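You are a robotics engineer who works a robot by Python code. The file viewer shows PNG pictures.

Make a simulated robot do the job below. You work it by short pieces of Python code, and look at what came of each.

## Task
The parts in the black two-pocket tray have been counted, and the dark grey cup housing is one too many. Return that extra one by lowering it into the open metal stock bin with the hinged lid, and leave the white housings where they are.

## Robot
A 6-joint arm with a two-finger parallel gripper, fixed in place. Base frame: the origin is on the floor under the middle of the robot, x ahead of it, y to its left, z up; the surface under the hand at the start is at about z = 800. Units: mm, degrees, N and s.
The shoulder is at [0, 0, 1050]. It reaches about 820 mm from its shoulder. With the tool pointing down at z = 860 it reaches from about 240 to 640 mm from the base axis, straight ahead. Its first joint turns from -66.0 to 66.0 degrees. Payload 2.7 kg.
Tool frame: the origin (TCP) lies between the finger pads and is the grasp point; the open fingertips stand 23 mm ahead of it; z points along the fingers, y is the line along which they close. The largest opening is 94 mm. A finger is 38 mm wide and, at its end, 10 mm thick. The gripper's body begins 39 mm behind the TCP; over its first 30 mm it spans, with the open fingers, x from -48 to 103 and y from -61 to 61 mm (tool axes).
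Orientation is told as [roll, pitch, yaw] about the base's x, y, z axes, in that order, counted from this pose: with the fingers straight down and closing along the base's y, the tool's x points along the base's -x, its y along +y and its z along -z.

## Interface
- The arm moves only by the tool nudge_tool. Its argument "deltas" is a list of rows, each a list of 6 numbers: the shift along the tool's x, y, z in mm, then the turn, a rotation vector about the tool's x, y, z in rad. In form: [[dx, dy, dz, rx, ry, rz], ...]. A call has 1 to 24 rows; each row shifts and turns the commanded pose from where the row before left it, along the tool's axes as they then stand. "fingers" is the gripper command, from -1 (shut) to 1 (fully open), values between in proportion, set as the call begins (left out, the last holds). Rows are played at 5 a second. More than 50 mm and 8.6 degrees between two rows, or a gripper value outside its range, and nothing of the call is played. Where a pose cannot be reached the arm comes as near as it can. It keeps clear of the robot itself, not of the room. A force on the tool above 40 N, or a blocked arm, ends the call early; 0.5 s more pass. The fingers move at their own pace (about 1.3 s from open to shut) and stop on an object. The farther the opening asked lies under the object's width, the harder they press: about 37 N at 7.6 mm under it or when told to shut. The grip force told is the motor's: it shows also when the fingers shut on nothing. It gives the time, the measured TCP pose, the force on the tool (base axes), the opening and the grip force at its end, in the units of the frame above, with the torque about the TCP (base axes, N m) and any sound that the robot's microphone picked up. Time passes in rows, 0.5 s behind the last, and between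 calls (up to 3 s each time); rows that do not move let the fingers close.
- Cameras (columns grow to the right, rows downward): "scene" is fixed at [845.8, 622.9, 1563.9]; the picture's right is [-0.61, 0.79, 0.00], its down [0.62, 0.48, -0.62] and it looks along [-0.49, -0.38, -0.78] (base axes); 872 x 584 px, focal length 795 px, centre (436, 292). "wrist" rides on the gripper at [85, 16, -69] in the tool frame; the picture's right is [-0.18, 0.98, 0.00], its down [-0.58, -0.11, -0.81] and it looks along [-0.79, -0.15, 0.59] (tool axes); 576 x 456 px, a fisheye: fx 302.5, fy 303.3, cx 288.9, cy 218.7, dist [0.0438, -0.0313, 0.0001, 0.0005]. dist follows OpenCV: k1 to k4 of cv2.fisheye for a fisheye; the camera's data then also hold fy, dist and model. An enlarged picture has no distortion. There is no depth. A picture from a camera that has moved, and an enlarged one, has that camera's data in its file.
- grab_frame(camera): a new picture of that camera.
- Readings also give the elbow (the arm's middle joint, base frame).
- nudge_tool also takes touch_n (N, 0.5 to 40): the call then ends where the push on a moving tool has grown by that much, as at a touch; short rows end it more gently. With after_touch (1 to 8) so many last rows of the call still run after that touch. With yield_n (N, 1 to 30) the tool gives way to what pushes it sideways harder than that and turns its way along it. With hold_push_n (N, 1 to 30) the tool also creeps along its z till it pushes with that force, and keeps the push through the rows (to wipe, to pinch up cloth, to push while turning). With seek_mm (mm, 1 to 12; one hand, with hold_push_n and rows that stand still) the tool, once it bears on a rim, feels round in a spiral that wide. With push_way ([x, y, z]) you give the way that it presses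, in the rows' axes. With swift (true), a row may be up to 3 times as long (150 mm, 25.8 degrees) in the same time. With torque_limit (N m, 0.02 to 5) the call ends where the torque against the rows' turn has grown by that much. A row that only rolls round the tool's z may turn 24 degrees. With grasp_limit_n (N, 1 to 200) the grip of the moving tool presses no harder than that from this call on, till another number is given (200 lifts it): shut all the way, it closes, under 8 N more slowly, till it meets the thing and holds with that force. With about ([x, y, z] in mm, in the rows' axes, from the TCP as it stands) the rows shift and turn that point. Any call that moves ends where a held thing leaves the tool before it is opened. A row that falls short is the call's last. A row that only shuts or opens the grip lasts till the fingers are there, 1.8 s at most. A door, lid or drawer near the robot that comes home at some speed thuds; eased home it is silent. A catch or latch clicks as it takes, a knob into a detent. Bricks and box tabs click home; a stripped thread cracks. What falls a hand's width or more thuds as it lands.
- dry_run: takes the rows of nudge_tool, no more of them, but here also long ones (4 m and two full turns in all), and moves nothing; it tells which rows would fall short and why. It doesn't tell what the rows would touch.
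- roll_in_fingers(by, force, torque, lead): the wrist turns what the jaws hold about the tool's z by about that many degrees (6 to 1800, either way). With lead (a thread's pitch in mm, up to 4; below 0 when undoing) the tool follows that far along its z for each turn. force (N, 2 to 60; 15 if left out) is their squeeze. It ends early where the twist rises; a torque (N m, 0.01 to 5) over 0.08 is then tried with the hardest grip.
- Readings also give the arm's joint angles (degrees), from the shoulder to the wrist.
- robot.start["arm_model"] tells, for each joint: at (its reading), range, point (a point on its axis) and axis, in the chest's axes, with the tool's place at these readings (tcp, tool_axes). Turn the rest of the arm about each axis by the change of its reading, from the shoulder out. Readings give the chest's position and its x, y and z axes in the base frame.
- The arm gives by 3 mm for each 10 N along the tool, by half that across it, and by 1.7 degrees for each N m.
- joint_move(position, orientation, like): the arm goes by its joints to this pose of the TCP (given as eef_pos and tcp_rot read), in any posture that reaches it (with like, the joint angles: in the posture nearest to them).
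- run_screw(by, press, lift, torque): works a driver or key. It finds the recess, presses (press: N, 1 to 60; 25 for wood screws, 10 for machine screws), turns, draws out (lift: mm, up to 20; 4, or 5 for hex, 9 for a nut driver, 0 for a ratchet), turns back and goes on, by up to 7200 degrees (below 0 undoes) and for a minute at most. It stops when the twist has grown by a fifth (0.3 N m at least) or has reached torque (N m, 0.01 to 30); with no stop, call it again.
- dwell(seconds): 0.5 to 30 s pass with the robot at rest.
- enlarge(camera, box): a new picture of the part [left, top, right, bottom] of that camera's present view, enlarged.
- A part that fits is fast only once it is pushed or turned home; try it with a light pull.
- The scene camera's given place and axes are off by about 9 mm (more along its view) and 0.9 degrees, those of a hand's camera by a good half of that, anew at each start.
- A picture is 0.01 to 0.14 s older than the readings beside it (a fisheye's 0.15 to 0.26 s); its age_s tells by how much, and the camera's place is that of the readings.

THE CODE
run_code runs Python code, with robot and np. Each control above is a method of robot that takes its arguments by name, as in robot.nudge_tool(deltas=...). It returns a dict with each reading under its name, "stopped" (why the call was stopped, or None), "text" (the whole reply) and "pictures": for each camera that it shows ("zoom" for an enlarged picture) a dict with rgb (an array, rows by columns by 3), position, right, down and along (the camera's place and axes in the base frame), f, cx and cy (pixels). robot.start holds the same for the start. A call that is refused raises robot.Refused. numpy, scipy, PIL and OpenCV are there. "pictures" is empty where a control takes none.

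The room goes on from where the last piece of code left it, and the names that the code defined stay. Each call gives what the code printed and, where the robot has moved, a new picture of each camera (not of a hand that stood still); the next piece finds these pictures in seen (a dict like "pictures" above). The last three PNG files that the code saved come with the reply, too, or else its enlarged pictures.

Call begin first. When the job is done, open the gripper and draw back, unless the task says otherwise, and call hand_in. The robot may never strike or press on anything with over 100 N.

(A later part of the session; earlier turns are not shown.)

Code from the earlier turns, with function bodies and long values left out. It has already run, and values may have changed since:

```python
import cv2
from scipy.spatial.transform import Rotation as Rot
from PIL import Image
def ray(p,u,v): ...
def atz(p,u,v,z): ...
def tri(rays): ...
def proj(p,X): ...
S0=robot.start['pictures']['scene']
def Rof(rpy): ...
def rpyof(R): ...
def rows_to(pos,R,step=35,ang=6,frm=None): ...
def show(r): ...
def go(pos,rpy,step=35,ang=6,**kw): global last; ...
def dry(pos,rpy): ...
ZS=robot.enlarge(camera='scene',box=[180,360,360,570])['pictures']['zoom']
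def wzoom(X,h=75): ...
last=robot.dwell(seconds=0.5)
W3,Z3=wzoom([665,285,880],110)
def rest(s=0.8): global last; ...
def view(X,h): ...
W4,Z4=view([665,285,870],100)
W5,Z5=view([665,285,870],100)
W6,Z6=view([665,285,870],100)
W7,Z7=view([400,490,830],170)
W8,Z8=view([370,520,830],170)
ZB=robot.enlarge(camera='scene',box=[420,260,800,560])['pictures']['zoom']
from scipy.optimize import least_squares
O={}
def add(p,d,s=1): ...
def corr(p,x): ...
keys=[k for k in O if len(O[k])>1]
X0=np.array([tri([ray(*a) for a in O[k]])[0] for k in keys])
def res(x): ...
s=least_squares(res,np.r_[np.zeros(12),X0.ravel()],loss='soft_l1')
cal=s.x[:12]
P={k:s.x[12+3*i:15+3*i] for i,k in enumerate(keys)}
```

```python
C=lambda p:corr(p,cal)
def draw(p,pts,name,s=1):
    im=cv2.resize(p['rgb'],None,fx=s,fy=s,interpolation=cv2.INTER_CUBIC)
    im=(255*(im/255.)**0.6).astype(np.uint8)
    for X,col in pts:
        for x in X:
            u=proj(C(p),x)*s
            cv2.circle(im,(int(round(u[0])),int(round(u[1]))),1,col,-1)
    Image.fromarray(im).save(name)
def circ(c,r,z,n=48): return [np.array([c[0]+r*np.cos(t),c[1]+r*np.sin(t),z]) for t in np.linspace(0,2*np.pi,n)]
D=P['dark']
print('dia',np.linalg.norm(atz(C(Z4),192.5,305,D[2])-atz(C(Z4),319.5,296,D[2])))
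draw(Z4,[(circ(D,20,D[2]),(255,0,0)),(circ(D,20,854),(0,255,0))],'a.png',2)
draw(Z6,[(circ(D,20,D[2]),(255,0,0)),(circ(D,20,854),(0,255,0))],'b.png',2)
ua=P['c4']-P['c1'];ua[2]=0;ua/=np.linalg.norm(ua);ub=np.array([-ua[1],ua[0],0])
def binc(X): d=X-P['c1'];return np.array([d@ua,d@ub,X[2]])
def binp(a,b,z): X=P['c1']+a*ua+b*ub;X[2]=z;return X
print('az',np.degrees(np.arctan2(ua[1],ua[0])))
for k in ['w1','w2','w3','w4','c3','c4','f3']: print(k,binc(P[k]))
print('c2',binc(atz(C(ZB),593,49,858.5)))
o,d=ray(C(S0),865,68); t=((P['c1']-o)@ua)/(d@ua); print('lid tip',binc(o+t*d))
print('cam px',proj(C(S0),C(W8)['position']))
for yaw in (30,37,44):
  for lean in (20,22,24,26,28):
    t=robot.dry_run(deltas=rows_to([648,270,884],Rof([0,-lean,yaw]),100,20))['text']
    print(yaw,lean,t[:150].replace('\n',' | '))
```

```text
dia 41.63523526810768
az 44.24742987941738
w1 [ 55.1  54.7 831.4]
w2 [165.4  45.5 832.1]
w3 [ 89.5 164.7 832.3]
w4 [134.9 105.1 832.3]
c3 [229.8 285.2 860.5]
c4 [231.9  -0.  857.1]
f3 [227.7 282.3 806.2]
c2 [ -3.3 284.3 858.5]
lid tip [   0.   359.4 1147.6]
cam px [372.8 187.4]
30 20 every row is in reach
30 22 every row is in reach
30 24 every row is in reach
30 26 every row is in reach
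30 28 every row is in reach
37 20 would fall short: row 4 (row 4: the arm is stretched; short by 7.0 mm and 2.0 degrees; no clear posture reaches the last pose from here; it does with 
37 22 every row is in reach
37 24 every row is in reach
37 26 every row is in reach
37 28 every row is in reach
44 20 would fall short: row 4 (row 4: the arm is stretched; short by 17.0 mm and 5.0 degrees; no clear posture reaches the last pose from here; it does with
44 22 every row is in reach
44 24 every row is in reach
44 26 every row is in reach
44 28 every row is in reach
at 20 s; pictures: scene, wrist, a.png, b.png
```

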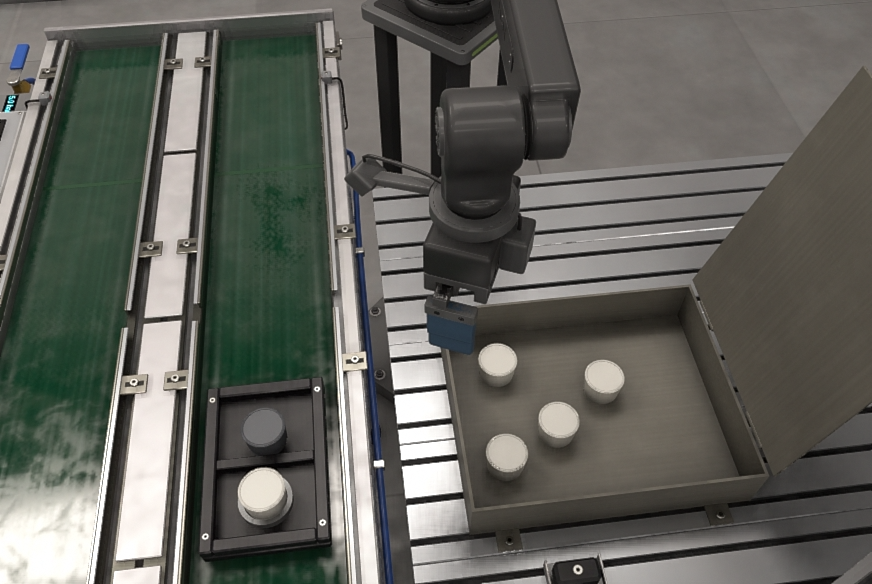

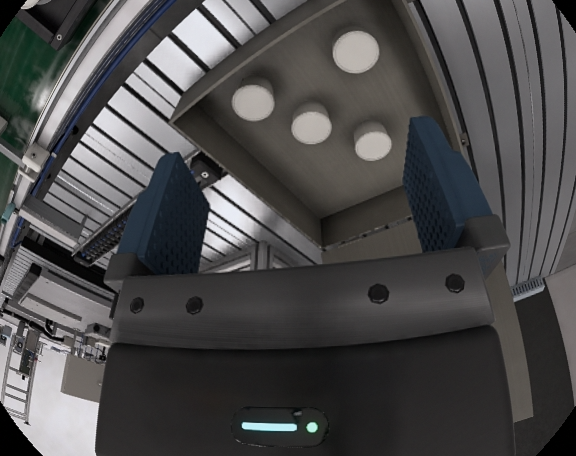

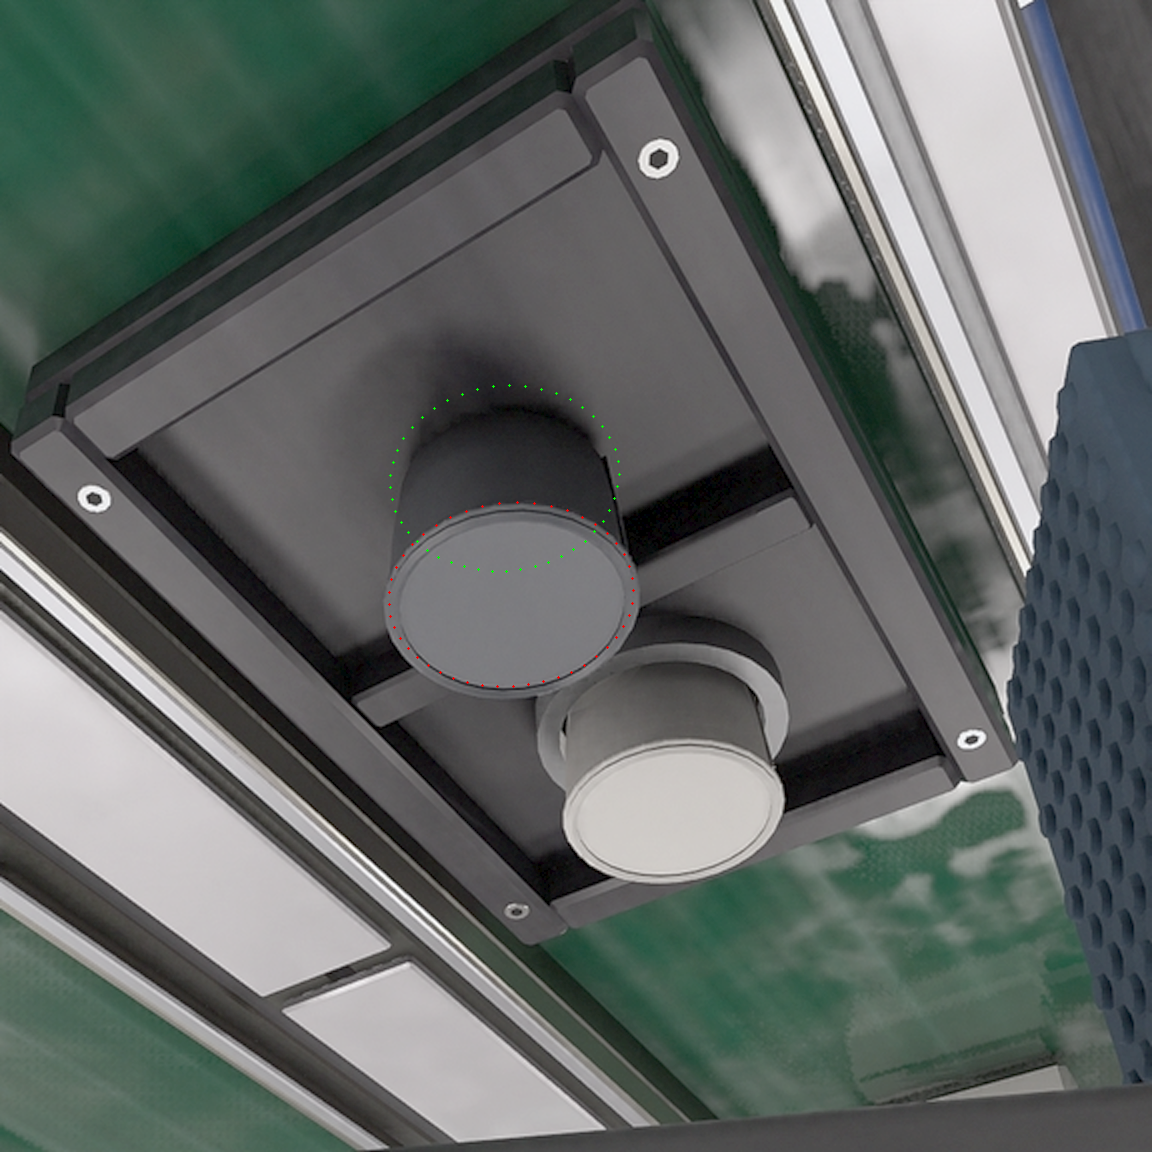

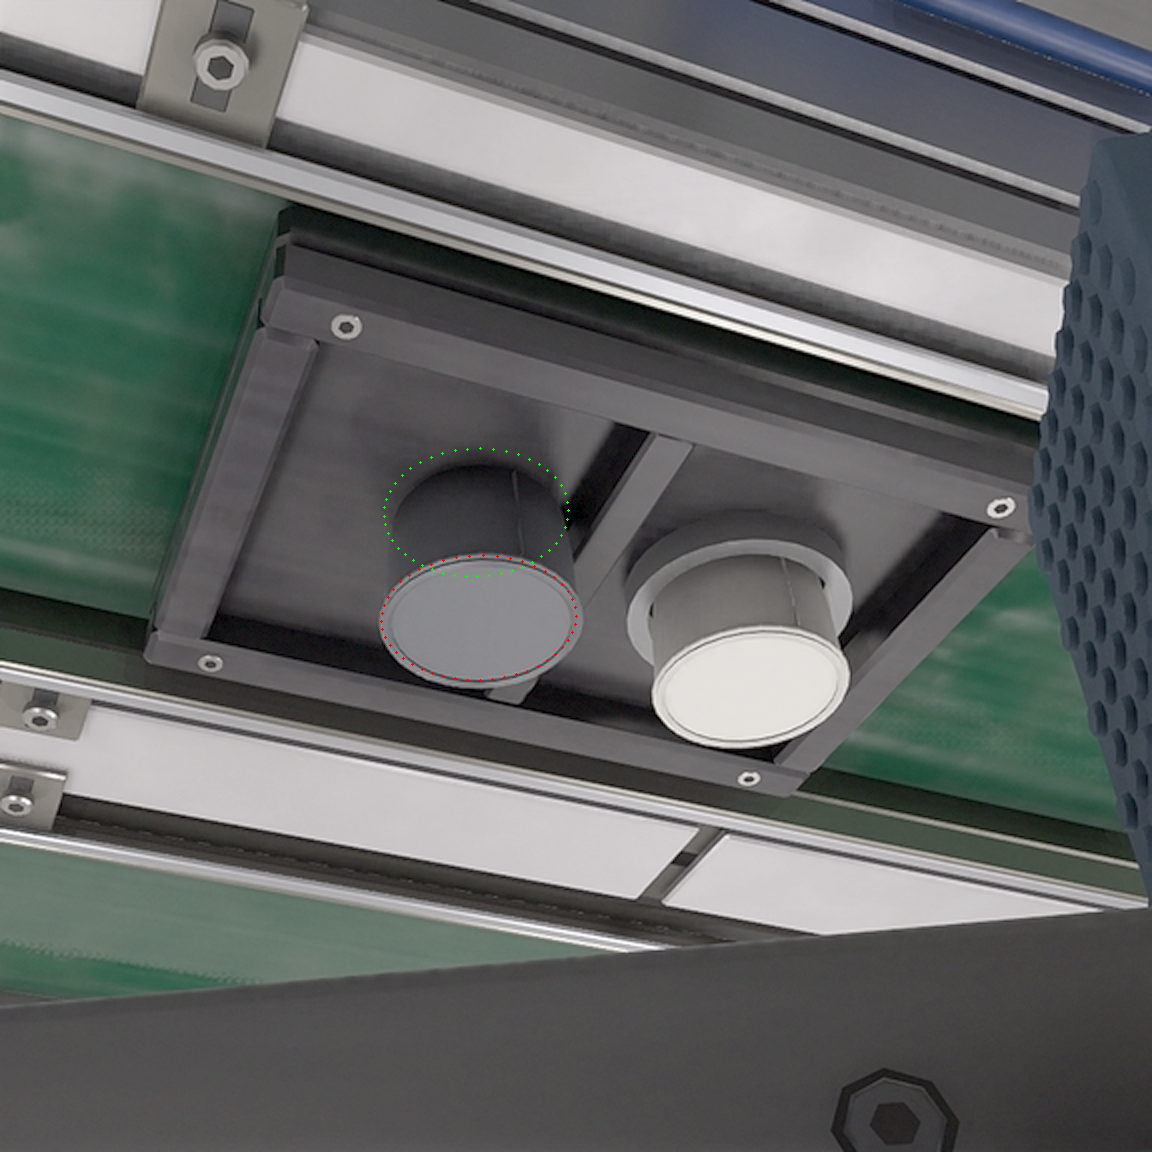

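```python
print(binp(168,195,836)); dry(binp(168,195,836),[0,-24,46])
go([560,260,1010],[0,-10,44],fingers=0.19)
G=np.array([D[0],D[1],888.])-2*ua
go(G+[0,0,60],[0,-24,44],step=20,ang=4)
W9,Z9=view(D,110); show(last)
```

```text
[402.6 565.9 836. ]
every row is in reach
{'time': 23.1, 'eef_pos': [561.8, 259.6, 1012.4], 'tcp_rot': [0.1, -10.0, 43.6], 'wrist_force': [0.2, 0.6, -0.2], 'wrist_torque': [-0.03, -0.04, 0.0], 'gripper_width': 56.0, 'grip_force': 0.0, 'joint angles': [-28.6, 52.2, 0.0, 50.0, 2.9, 68.2, -15.9], 'stopped': None}
{'time': 24.8, 'eef_pos': [645.4, 269.0, 946.6], 'tcp_rot': [-0.1, -23.6, 44.2], 'wrist_force': [0.4, -0.4, 0.4], 'wrist_torque': [0.04, -0.01, -0.03], 'gripper_width': 56.0, 'grip_force': 0.0, 'joint angles': [-24.7, 72.2, 0.0, 24.4, 8.7, 61.2, -22.2], 'stopped': None}
{'time': 25.6, 'eef_pos': [645.3, 269.0, 947.1], 'tcp_rot': [-0.1, -23.7, 44.2], 'wrist_force': [0.1, 0.6, -0.9], 'wrist_torque': [0.01, 0.01, 0.02], 'gripper_width': 56.0, 'grip_force': 0.1, 'joint angles': [-24.7, 72.1, 0.0, 24.6, 8.7, 61.1, -22.2], 'stopped': None}
at 26 s; pictures: scene, wrist, 067_zoom.png
```

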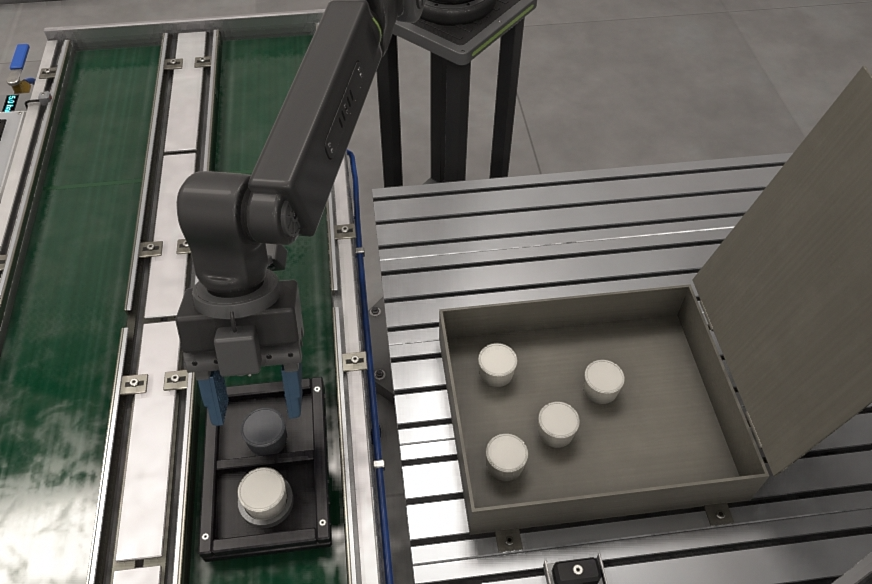

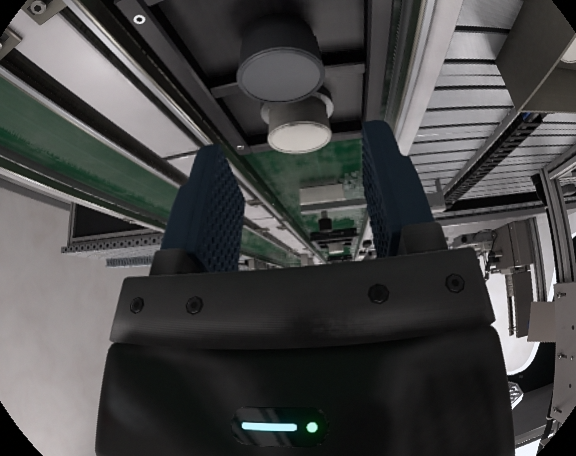

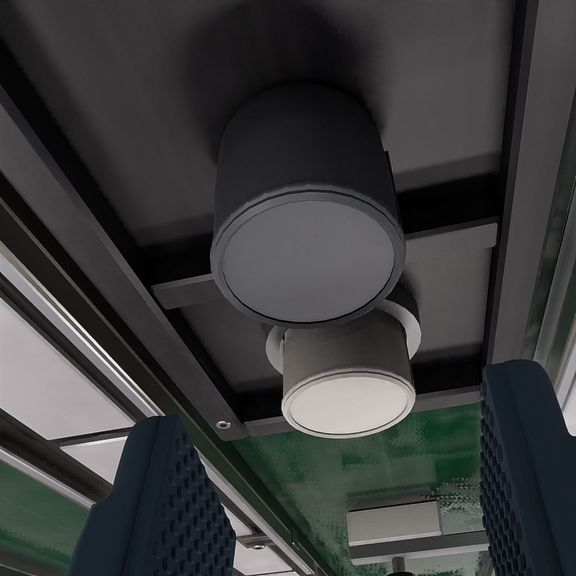

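```python
def tips(p,R,w):
    return [p+R@np.array([x,s*y,23]) for x in np.linspace(-19,19,12) for s in(-1,1) for y in (w/2,w/2+10)]
Rn=Rof(last['tcp_rot']);pn=np.array(last['eef_pos'])
draw(Z9,[(circ(D,21,D[2]),(255,0,0)),(circ(D,18.5,856),(0,255,0)),(tips(pn,Rn,56),(255,255,0)),(tips(G,Rn,56),(0,255,255))],'a.png',2)
print(atz(C(Z9),308,258,D[2]))
```

```text
[646.3 268.8 883.6]
at 26 s; pictures: a.png
```

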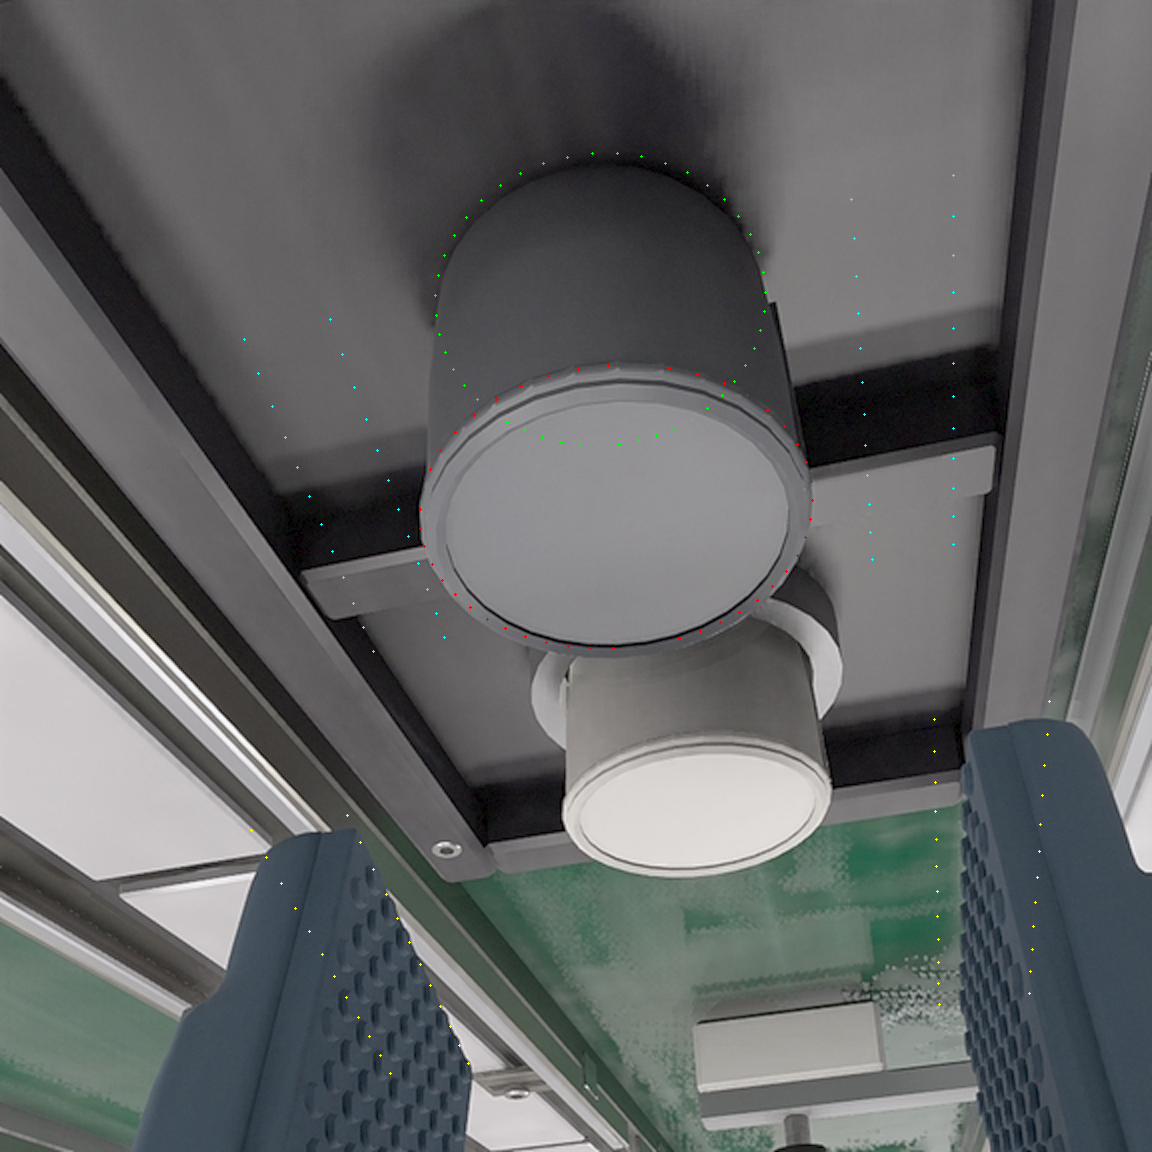

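```python
G=np.array([D[0],D[1],888.5])-2*ua-0.7*ub
go(G+[0,0,25],[0,-24,44],step=8,touch_n=6)
rest(0.5)
if not last['stopped']: go(G,[0,-24,44],step=4,touch_n=5)
W10,Z10=view(D,150); show(last)
```

```text
{'time': 27.3, 'eef_pos': [647.8, 269.3, 915.6], 'tcp_rot': [-0.2, -24.1, 44.2], 'wrist_force': [0.1, -0.2, -0.7], 'wrist_torque': [0.04, -0.01, 0.02], 'gripper_width': 56.0, 'grip_force': 0.0, 'joint angles': [-24.6, 74.5, 0.0, 25.7, 9.2, 57.1, -23.0], 'stopped': None}
{'time': 29.6, 'eef_pos': [645.0, 267.2, 886.7], 'tcp_rot': [-0.2, -24.1, 44.2], 'wrist_force': [1.2, 0.4, -0.5], 'wrist_torque': [-0.01, 0.01, -0.01], 'gripper_width': 56.0, 'grip_force': 0.0, 'joint angles': [-24.5, 75.5, 0.0, 28.7, 9.7, 53.2, -24.0], 'stopped': None}
{'time': 30.4, 'eef_pos': [645.1, 267.0, 887.0], 'tcp_rot': [-0.2, -24.1, 44.2], 'wrist_force': [0.2, -0.1, -0.7], 'wrist_torque': [-0.01, 0.01, -0.01], 'gripper_width': 56.0, 'grip_force': 0.0, 'joint angles': [-24.5, 75.5, 0.0, 28.6, 9.7, 53.3, -23.9], 'stopped': None}
at 30 s; pictures: scene, wrist, 074_zoom.png
```

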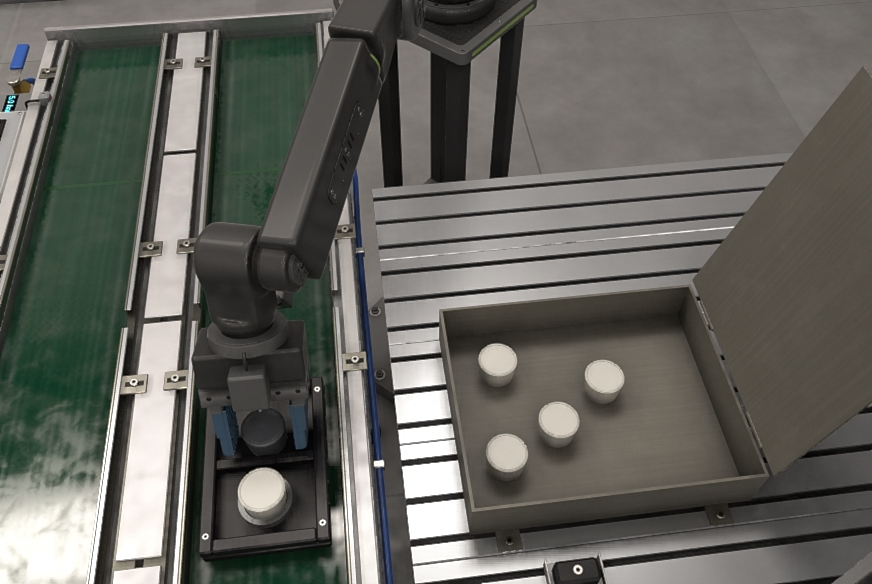

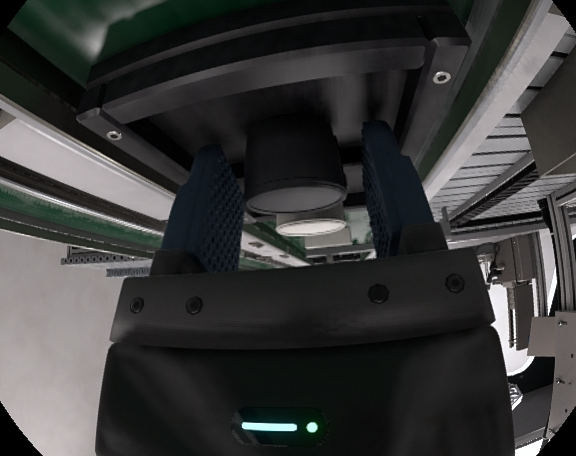

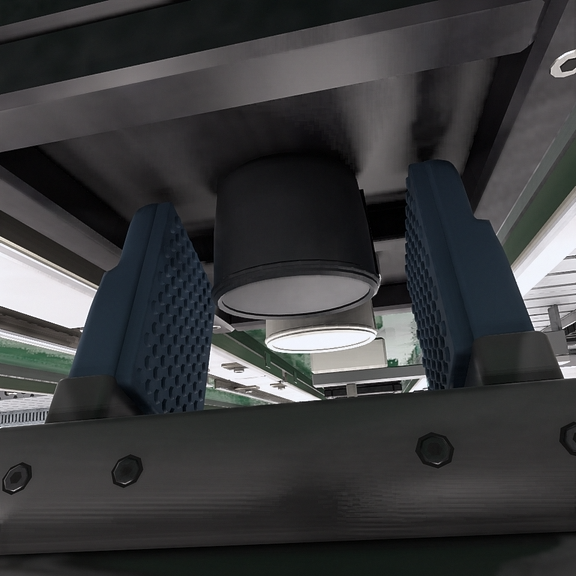

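```python
last=robot.nudge_tool(deltas=[[0]*6]*8,fingers=-1,grasp_limit_n=18); show(last)
W11,Z11=view(D,150); show(last)
Gp=np.array(last['eef_pos']);GR=Rof(last['tcp_rot'])
```

```text
{'time': 33.0, 'eef_pos': [645.2, 266.9, 887.0], 'tcp_rot': [0.3, -24.3, 44.0], 'wrist_force': [0.4, 0.1, -0.4], 'wrist_torque': [0.02, -0.05, -0.03], 'gripper_width': 41.1, 'grip_force': 16.1, 'joint angles': [-24.4, 75.8, 0.0, 28.0, 10.3, 53.7, -24.2], 'stopped': None}
{'time': 33.8, 'eef_pos': [645.2, 266.9, 887.0], 'tcp_rot': [0.3, -24.3, 44.0], 'wrist_force': [0.0, -0.1, 0.5], 'wrist_torque': [0.0, -0.01, 0.02], 'gripper_width': 41.1, 'grip_force': 16.0, 'joint angles': [-24.4, 75.8, 0.0, 28.0, 10.3, 53.7, -24.2], 'stopped': None}
at 34 s; pictures: scene, wrist, 079_zoom.png
```

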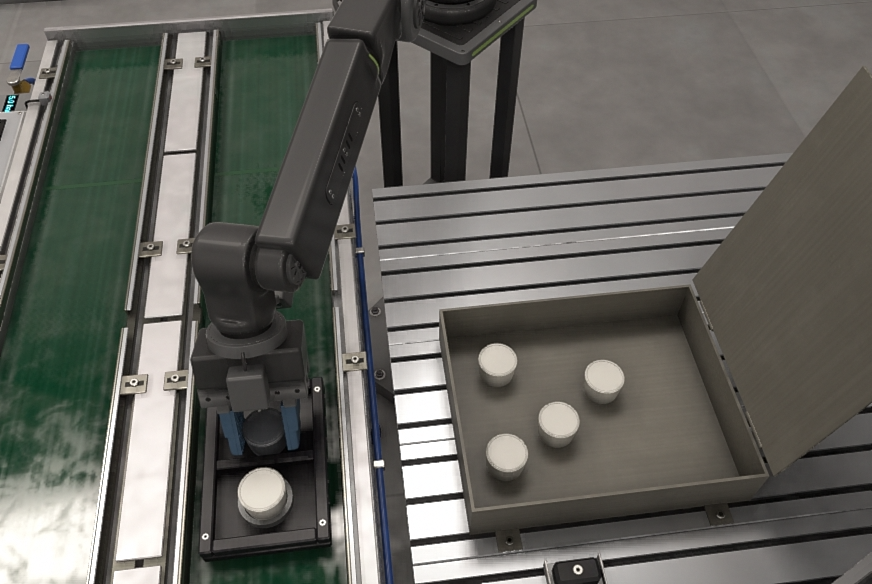

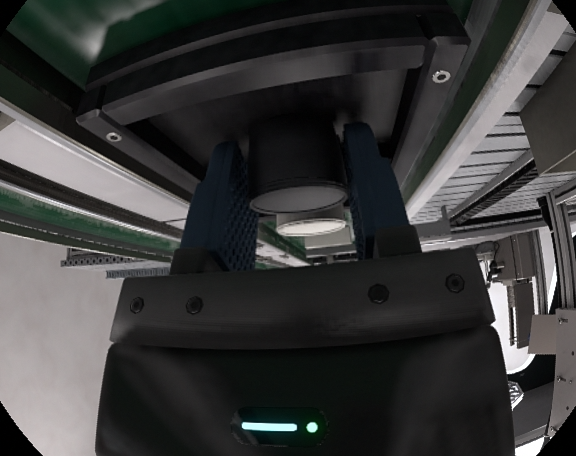

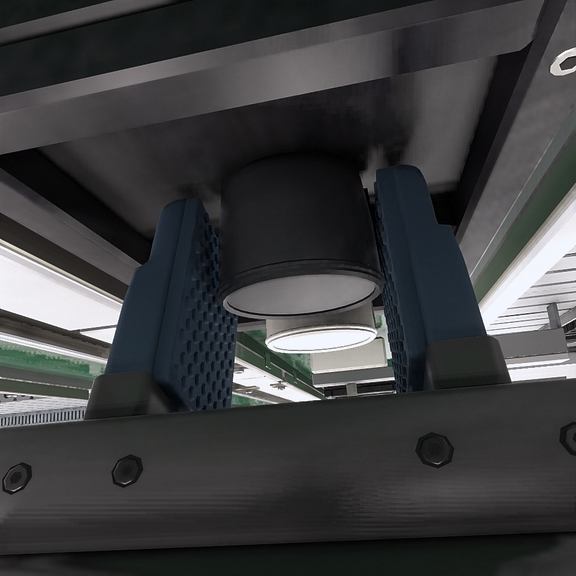

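```python
go(Gp+[0,0,25],GR,step=5,touch_n=10)
if not last['stopped']: go(Gp+[0,0,75]-8*ua,GR,step=12)
W12,Z12=view(np.array(last['eef_pos'])+[0,0,-5],150); show(last)
```

```text
{'time': 35.2, 'eef_pos': [645.5, 267.9, 913.0], 'tcp_rot': [0.4, -24.3, 44.0], 'wrist_force': [-0.2, -0.4, -0.8], 'wrist_torque': [0.02, -0.01, -0.01], 'gripper_width': 41.1, 'grip_force': 15.4, 'joint angles': [-24.4, 73.5, 0.0, 27.9, 10.0, 56.0, -23.6], 'stopped': None}
{'time': 36.7, 'eef_pos': [639.6, 261.7, 961.4], 'tcp_rot': [-0.2, -24.2, 44.2], 'wrist_force': [0.0, -0.2, -0.6], 'wrist_torque': [-0.04, -0.01, -0.01], 'gripper_width': 41.1, 'grip_force': 15.7, 'joint angles': [-24.3, 67.0, 0.0, 32.1, 9.2, 58.3, -23.2], 'stopped': None}
{'time': 37.5, 'eef_pos': [639.7, 261.5, 961.3], 'tcp_rot': [-0.2, -24.3, 44.2], 'wrist_force': [-0.1, -0.2, -0.4], 'wrist_torque': [-0.01, 0.0, -0.01], 'gripper_width': 41.1, 'grip_force': 16.1, 'joint angles': [-24.3, 67.0, 0.0, 32.2, 9.3, 58.2, -23.2], 'stopped': None}
at 37 s; pictures: scene, wrist, 085_zoom.png
```

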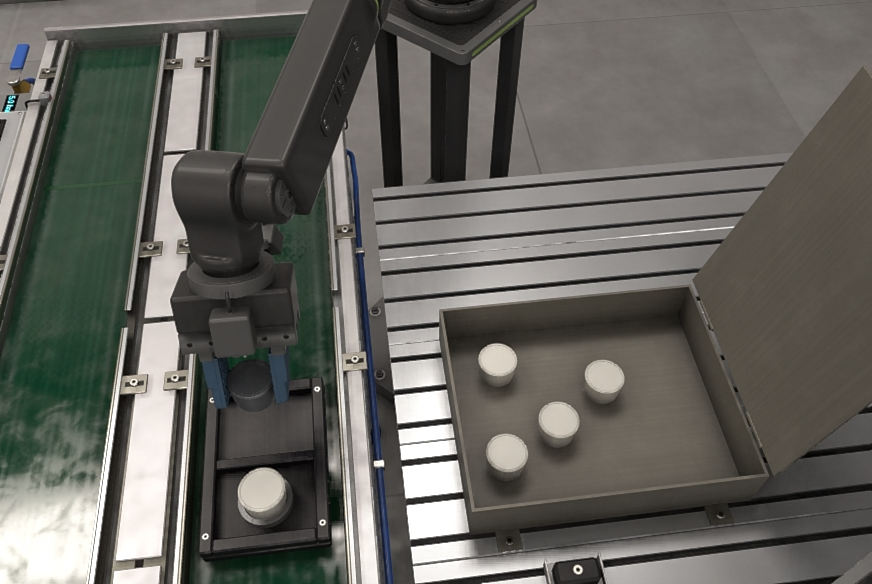

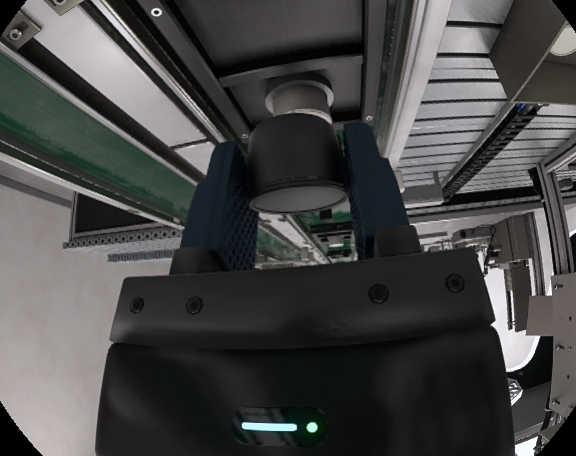

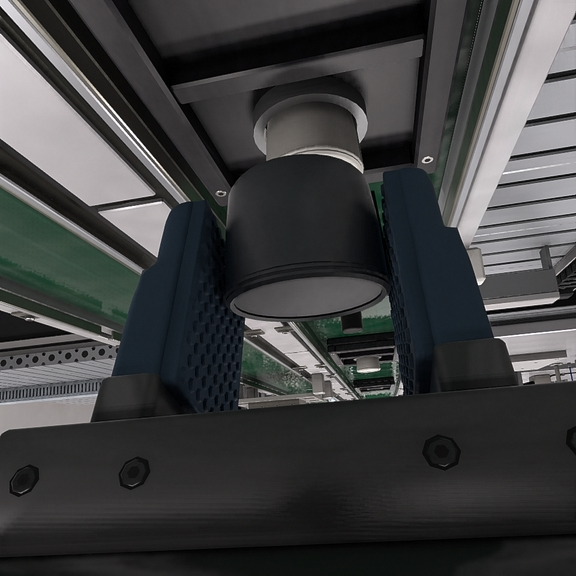

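```python
RP=Rot.from_euler('z',2,degrees=True).as_matrix()@GR
go(binp(160,100,960),RP,step=20)
go(binp(168,188,940),RP,step=15)
W13,Z13=view(np.array(last['eef_pos'])+[0,0,-60],150); show(last)
print(binc(np.array(last['eef_pos'])),binc(np.array(last['elbow'])))
```

```text
{'time': 40.8, 'eef_pos': [463.7, 492.8, 960.6], 'tcp_rot': [0.4, -24.3, 45.9], 'wrist_force': [-0.1, 0.8, 0.8], 'wrist_torque': [-0.02, 0.0, -0.01], 'gripper_width': 38.7, 'grip_force': 18.1, 'joint angles': [-51.4, 59.5, 0.0, 48.7, -2.7, 47.8, 6.8], 'stopped': None}
{'time': 42.6, 'eef_pos': [407.8, 560.2, 939.3], 'tcp_rot': [0.4, -24.3, 45.9], 'wrist_force': [0.6, -0.4, 0.5], 'wrist_torque': [-0.01, 0.05, -0.02], 'gripper_width': 38.7, 'grip_force': 17.2, 'joint angles': [-59.3, 66.5, 0.0, 39.4, -6.7, 50.7, 16.5], 'stopped': None}
{'time': 43.4, 'eef_pos': [407.9, 560.2, 939.8], 'tcp_rot': [0.4, -24.3, 45.9], 'wrist_force': [-0.7, 0.4, 0.1], 'wrist_torque': [-0.03, -0.03, -0.01], 'gripper_width': 38.7, 'grip_force': 17.8, 'joint angles': [-59.3, 66.4, 0.0, 39.5, -6.7, 50.6, 16.5], 'stopped': None}
[167.9 187.2 939.8] [-219.3  147.2 1151.3]
at 43 s; pictures: scene, wrist, 091_zoom.png
```

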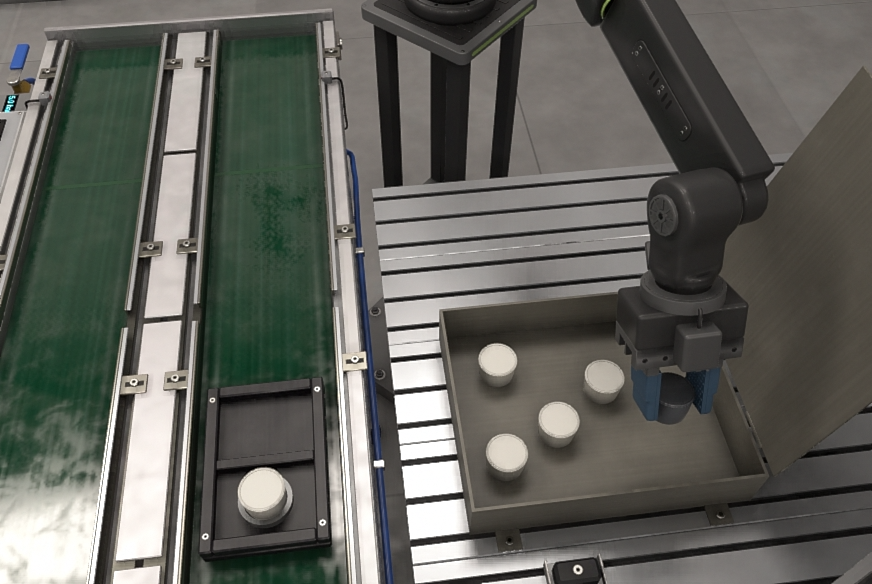

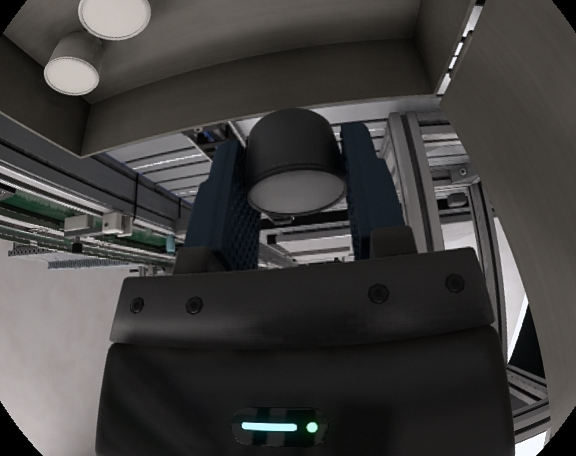

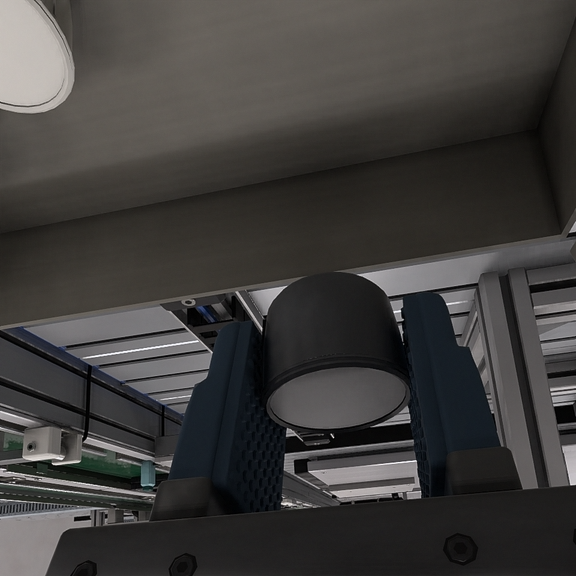

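```python
Zh=robot.enlarge(camera='wrist',box=[230,95,360,225])['pictures']['zoom']
Zh['tcp']=np.array(last['eef_pos']);Zh['R']=Rof(last['tcp_rot'])
Rn=Zh['R'];pn=Zh['tcp']
T=lambda X: pn+Rn@GR.T@(X-Gp)
draw(Zh,[([T(x) for x in circ(D,21,D[2])],(255,0,0)),([T(x) for x in circ(D,18.5,856)],(0,255,0))],'a.png',2)
c=proj(C(S0),pn+[0,0,-15]).astype(int)
Zs=robot.enlarge(camera='scene',box=[int(c[0]-75),int(c[1]-50),int(c[0]+75),int(c[1]+50)])['pictures']['zoom']
draw(Zs,[([T(x) for x in circ(D,21,D[2])],(255,0,0)),([T(x) for x in circ(D,18.5,856)],(0,255,0))],'b.png',1)
```

```text
at 43 s; pictures: a.png, b.png
```

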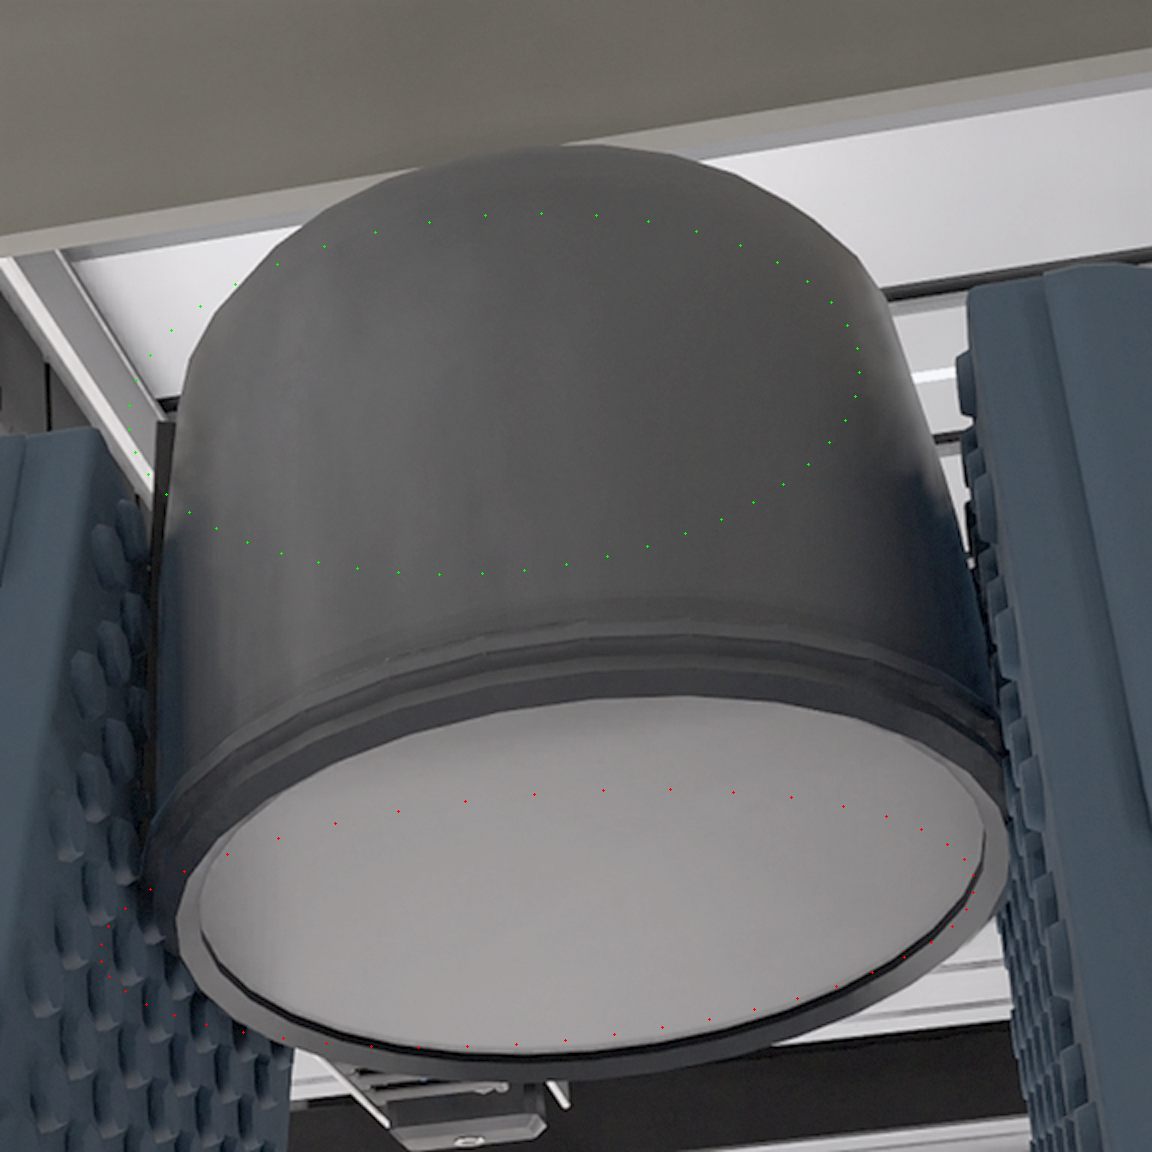

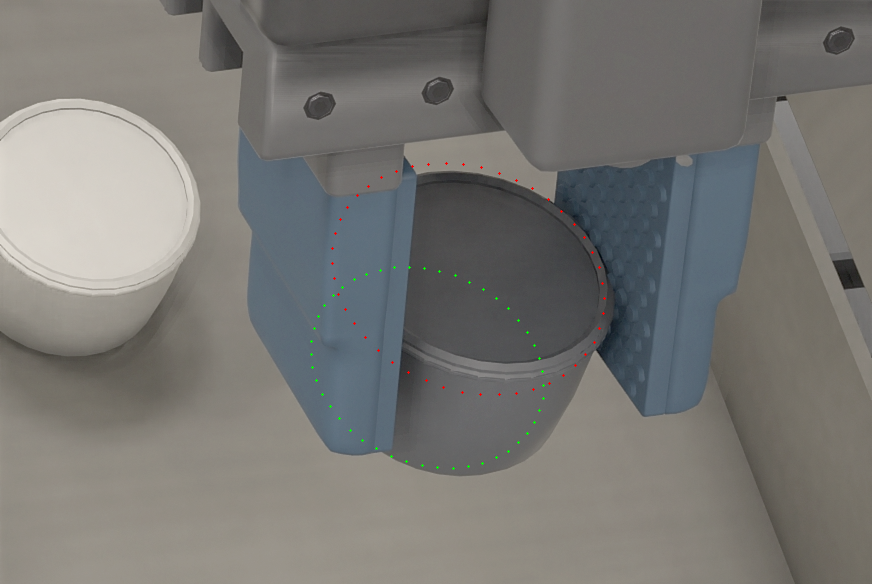

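```python
def fitcirc(p,pts,r,c0):
    rays=[ray(C(p),u,v) for u,v in pts]
    def f(x):
        n=np.array([x[3],x[4],1.]);n/=np.linalg.norm(n);c=x[:3]
        cs=np.array([proj(C(p),c+r*(np.cos(t)*np.cross(n,ub)/np.linalg.norm(np.cross(n,ub))+np.sin(t)*np.cross(n,np.cross(n,ub))/np.linalg.norm(np.cross(n,ub)))) for t in np.linspace(0,2*np.pi,721)])
        out=[]
        for q in pts:
            d=np.linalg.norm(cs-q,axis=1);i=min(d.argmin(),719);t=cs[i+1]-cs[i];t/=np.linalg.norm(t)
            out.append(t[0]*(q[1]-cs[i][1])-t[1]*(q[0]-cs[i][0]))
        return out
    s=least_squares(f,np.r_[c0,0,0],diff_step=1e-5,x_scale=[1,1,1,.05,.05]);n=np.array([s.x[3],s.x[4],1]);n/=np.linalg.norm(n)
    return s.x[:3],n,np.round(s.fun,1)
pts=np.array([(200,920),(300,783),(450,722),(660,696),(850,718),(950,775),(985,835),(900,957),(750,1022),(520,1058),(350,1037),(250,995)])/2
for r in (18,18.6):
    c,n,e=fitcirc(Zh,pts,r,T(D))
    print(r,binc(c)-binc(pn),np.degrees(np.arcsin([n@ua,n@ub])),e)
for a,b,lean in[(150,195,16),(155,190,17),(160,180,17),(160,185,18),(145,205,16)]:
    print(a,b,lean,robot.dry_run(deltas=rows_to(binp(a,b,834),Rof([0,-lean,48]),100,20))['text'][:120])
```

```text
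18 [-1.9  3.8 -3.2] [-9.2  1.9] [-0.4  0.1  0.5 -0.5  0.6 -1.1  0.9 -0.2 -0.8  0.7 -0.2  0.3]
18.6 [ 1.8  3.5 -4.3] [-9.2  1.9] [-0.3  0.1  0.5 -0.5  0.6 -1.1  0.9 -0.2 -0.8  0.7 -0.2  0.4]
150 195 16 every row is in reach
155 190 17 every row is in reach
160 180 17 every row is in reach
160 185 18 every row is in reach
145 205 16 every row is in reach
at 43 s; pictures: scene, wrist
```

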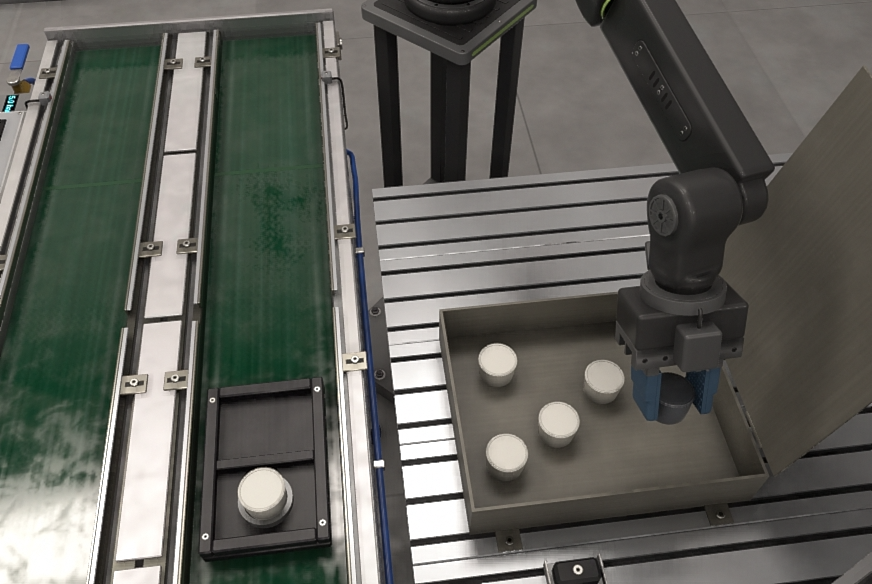

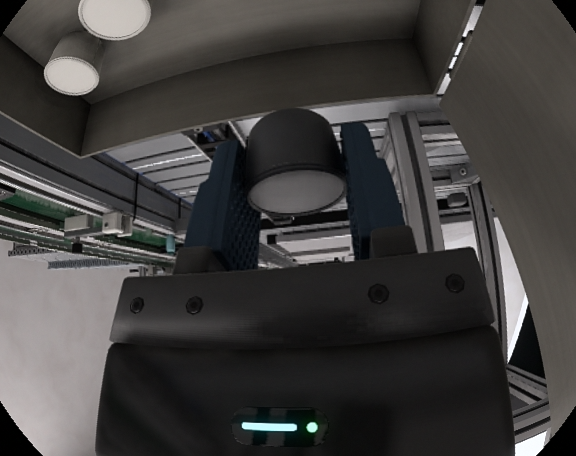

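```python
ax=np.cross(n,[0,0,1]);RL=Rot.from_rotvec(ax/np.linalg.norm(ax)*np.arcsin(np.linalg.norm(ax))).as_matrix()@Rn
print(rpyof(RL))
for z in (930,865,830): dry(binp(147,197,z),RL)
go(binp(147,197,925),RL,step=8,ang=2)
go(binp(147,197,868),RL,step=6,touch_n=5)
W14,Z14=view(np.array(last['eef_pos'])+[0,0,-20],150); show(last)
print(binc(np.array(last['eef_pos'])))
```

```text
[  2.7 -15.1  45.1]
every row is in reach
every row is in reach
every row is in reach
{'time': 44.9, 'eef_pos': [385.4, 552.4, 926.4], 'tcp_rot': [2.6, -15.0, 45.1], 'wrist_force': [0.5, -0.5, -0.3], 'wrist_torque': [0.02, 0.01, 0.02], 'gripper_width': 38.7, 'grip_force': 17.1, 'joint angles': [-59.5, 68.9, 0.0, 34.8, -1.4, 61.1, 14.6], 'stopped': None}
{'time': 47.6, 'eef_pos': [386.4, 553.7, 866.8], 'tcp_rot': [2.6, -15.1, 45.1], 'wrist_force': [0.7, -1.1, 0.0], 'wrist_torque': [0.01, 0.01, -0.03], 'gripper_width': 38.7, 'grip_force': 17.4, 'joint angles': [-59.5, 74.4, 0.0, 34.4, -1.5, 56.0, 14.7], 'stopped': None}
{'time': 48.4, 'eef_pos': [386.4, 553.5, 866.7], 'tcp_rot': [2.6, -15.0, 45.1], 'wrist_force': [-0.3, 0.6, 0.6], 'wrist_torque': [0.01, -0.01, -0.01], 'gripper_width': 38.7, 'grip_force': 17.5, 'joint angles': [-59.5, 74.4, 0.0, 34.4, -1.4, 56.0, 14.7], 'stopped': None}
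[147.8 197.4 866.7]
at 48 s; pictures: scene, wrist, 108_zoom.png
```

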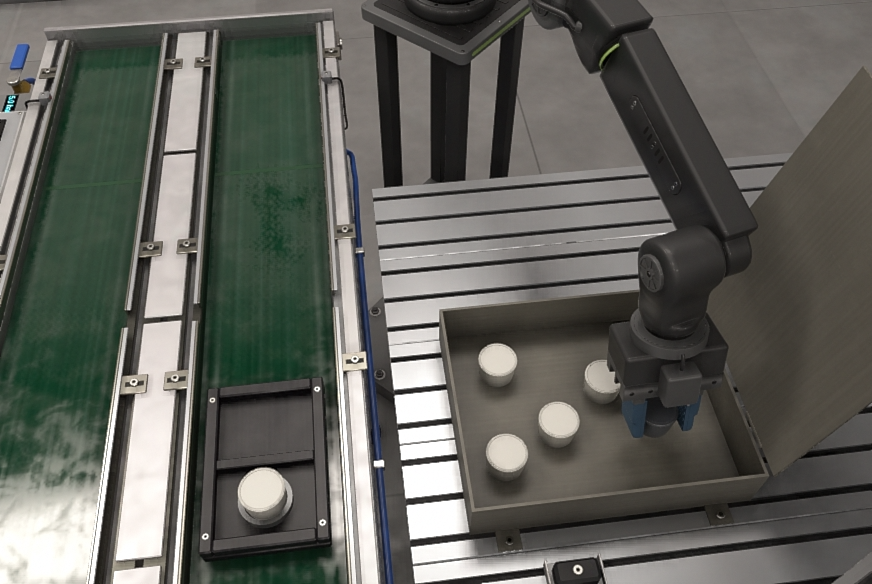

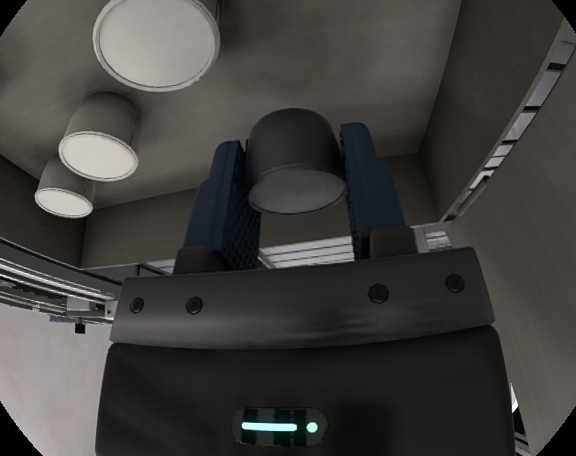

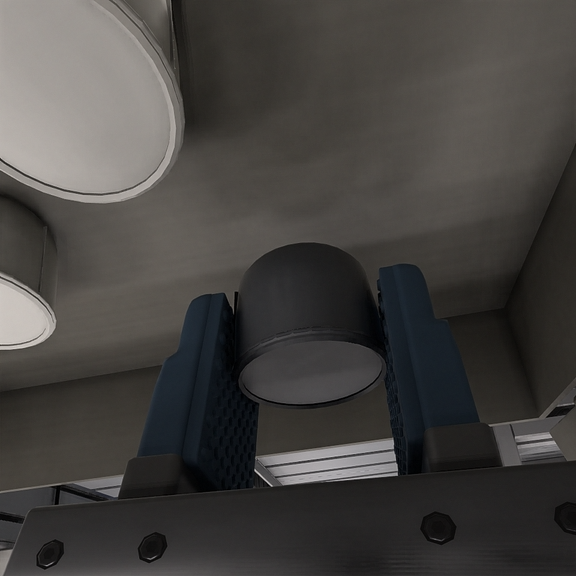

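```python
go(binp(147,197,844),RL,step=4,touch_n=4)
rest(0.5)
go(binp(147,197,830),RL,step=0.7,touch_n=3)
print(last['text'])
W15,Z15=view(np.array(last['eef_pos'])+[0,0,-20],110); show(last)
```

```text
{'time': 50.0, 'eef_pos': [384.5, 553.6, 844.9], 'tcp_rot': [2.6, -15.1, 45.1], 'wrist_force': [-1.1, -1.0, 0.5], 'wrist_torque': [0.02, 0.01, 0.01], 'gripper_width': 38.7, 'grip_force': 17.7, 'joint angles': [-59.5, 76.5, 0.0, 34.4, -1.5, 54.0, 14.8], 'stopped': None}
{'time': 53.8, 'eef_pos': [387.6, 552.1, 837.4], 'tcp_rot': [2.6, -14.9, 45.1], 'wrist_force': [0.0, 0.3, 0.0], 'wrist_torque': [-0.01, -0.02, -0.03], 'gripper_width': 38.7, 'grip_force': 18.0, 'joint angles': [-59.4, 77.7, 0.0, 33.2, -1.5, 53.9, 14.7], 'stopped': "stopped in row 14: the force on the tool changed by as much as was asked; the commanded pose now lies on the row's line, as far along as the tool got"}
time: 53.8
eef_pos: [387.6, 552.1, 837.4]
tcp_rot: [2.6, -14.9, 45.1]
wrist_force: [0.0, 0.3, 0.0]
wrist_torque: [-0.01, -0.02, -0.03]
gripper_width: 38.7
grip_force: 18.0
joint angles: [-59.4, 77.7, 0.0, 33.2, -1.5, 53.9, 14.7]
elbow: [163.7, 275.8, 1090.8]
joints allow a turn about the tool's z of: [150.0, -180.0]
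chest position: [-0.8, -0.2, 1050.9]
chest axes: [[1.0, 0.0, 0.0], [0.0, 1.0, 0.0], [0.0, 0.0, 1.0]]
stopped in row 14: the force on the tool changed by as much as was asked; the commanded pose now lies on the row's line, as far along as the tool got
{'time': 54.6, 'eef_pos': [387.7, 552.2, 837.4], 'tcp_rot': [2.6, -15.0, 45.2], 'wrist_force': [-1.2, -0.5, 1.2], 'wrist_torque': [-0.05, 0.01, -0.02], 'gripper_width': 38.7, 'grip_force': 17.5, 'joint angles': [-59.4, 77.7, 0.0, 33.2, -1.5, 53.9, 14.6], 'stopped': None}
at 55 s; pictures: scene, wrist, 115_zoom.png
```

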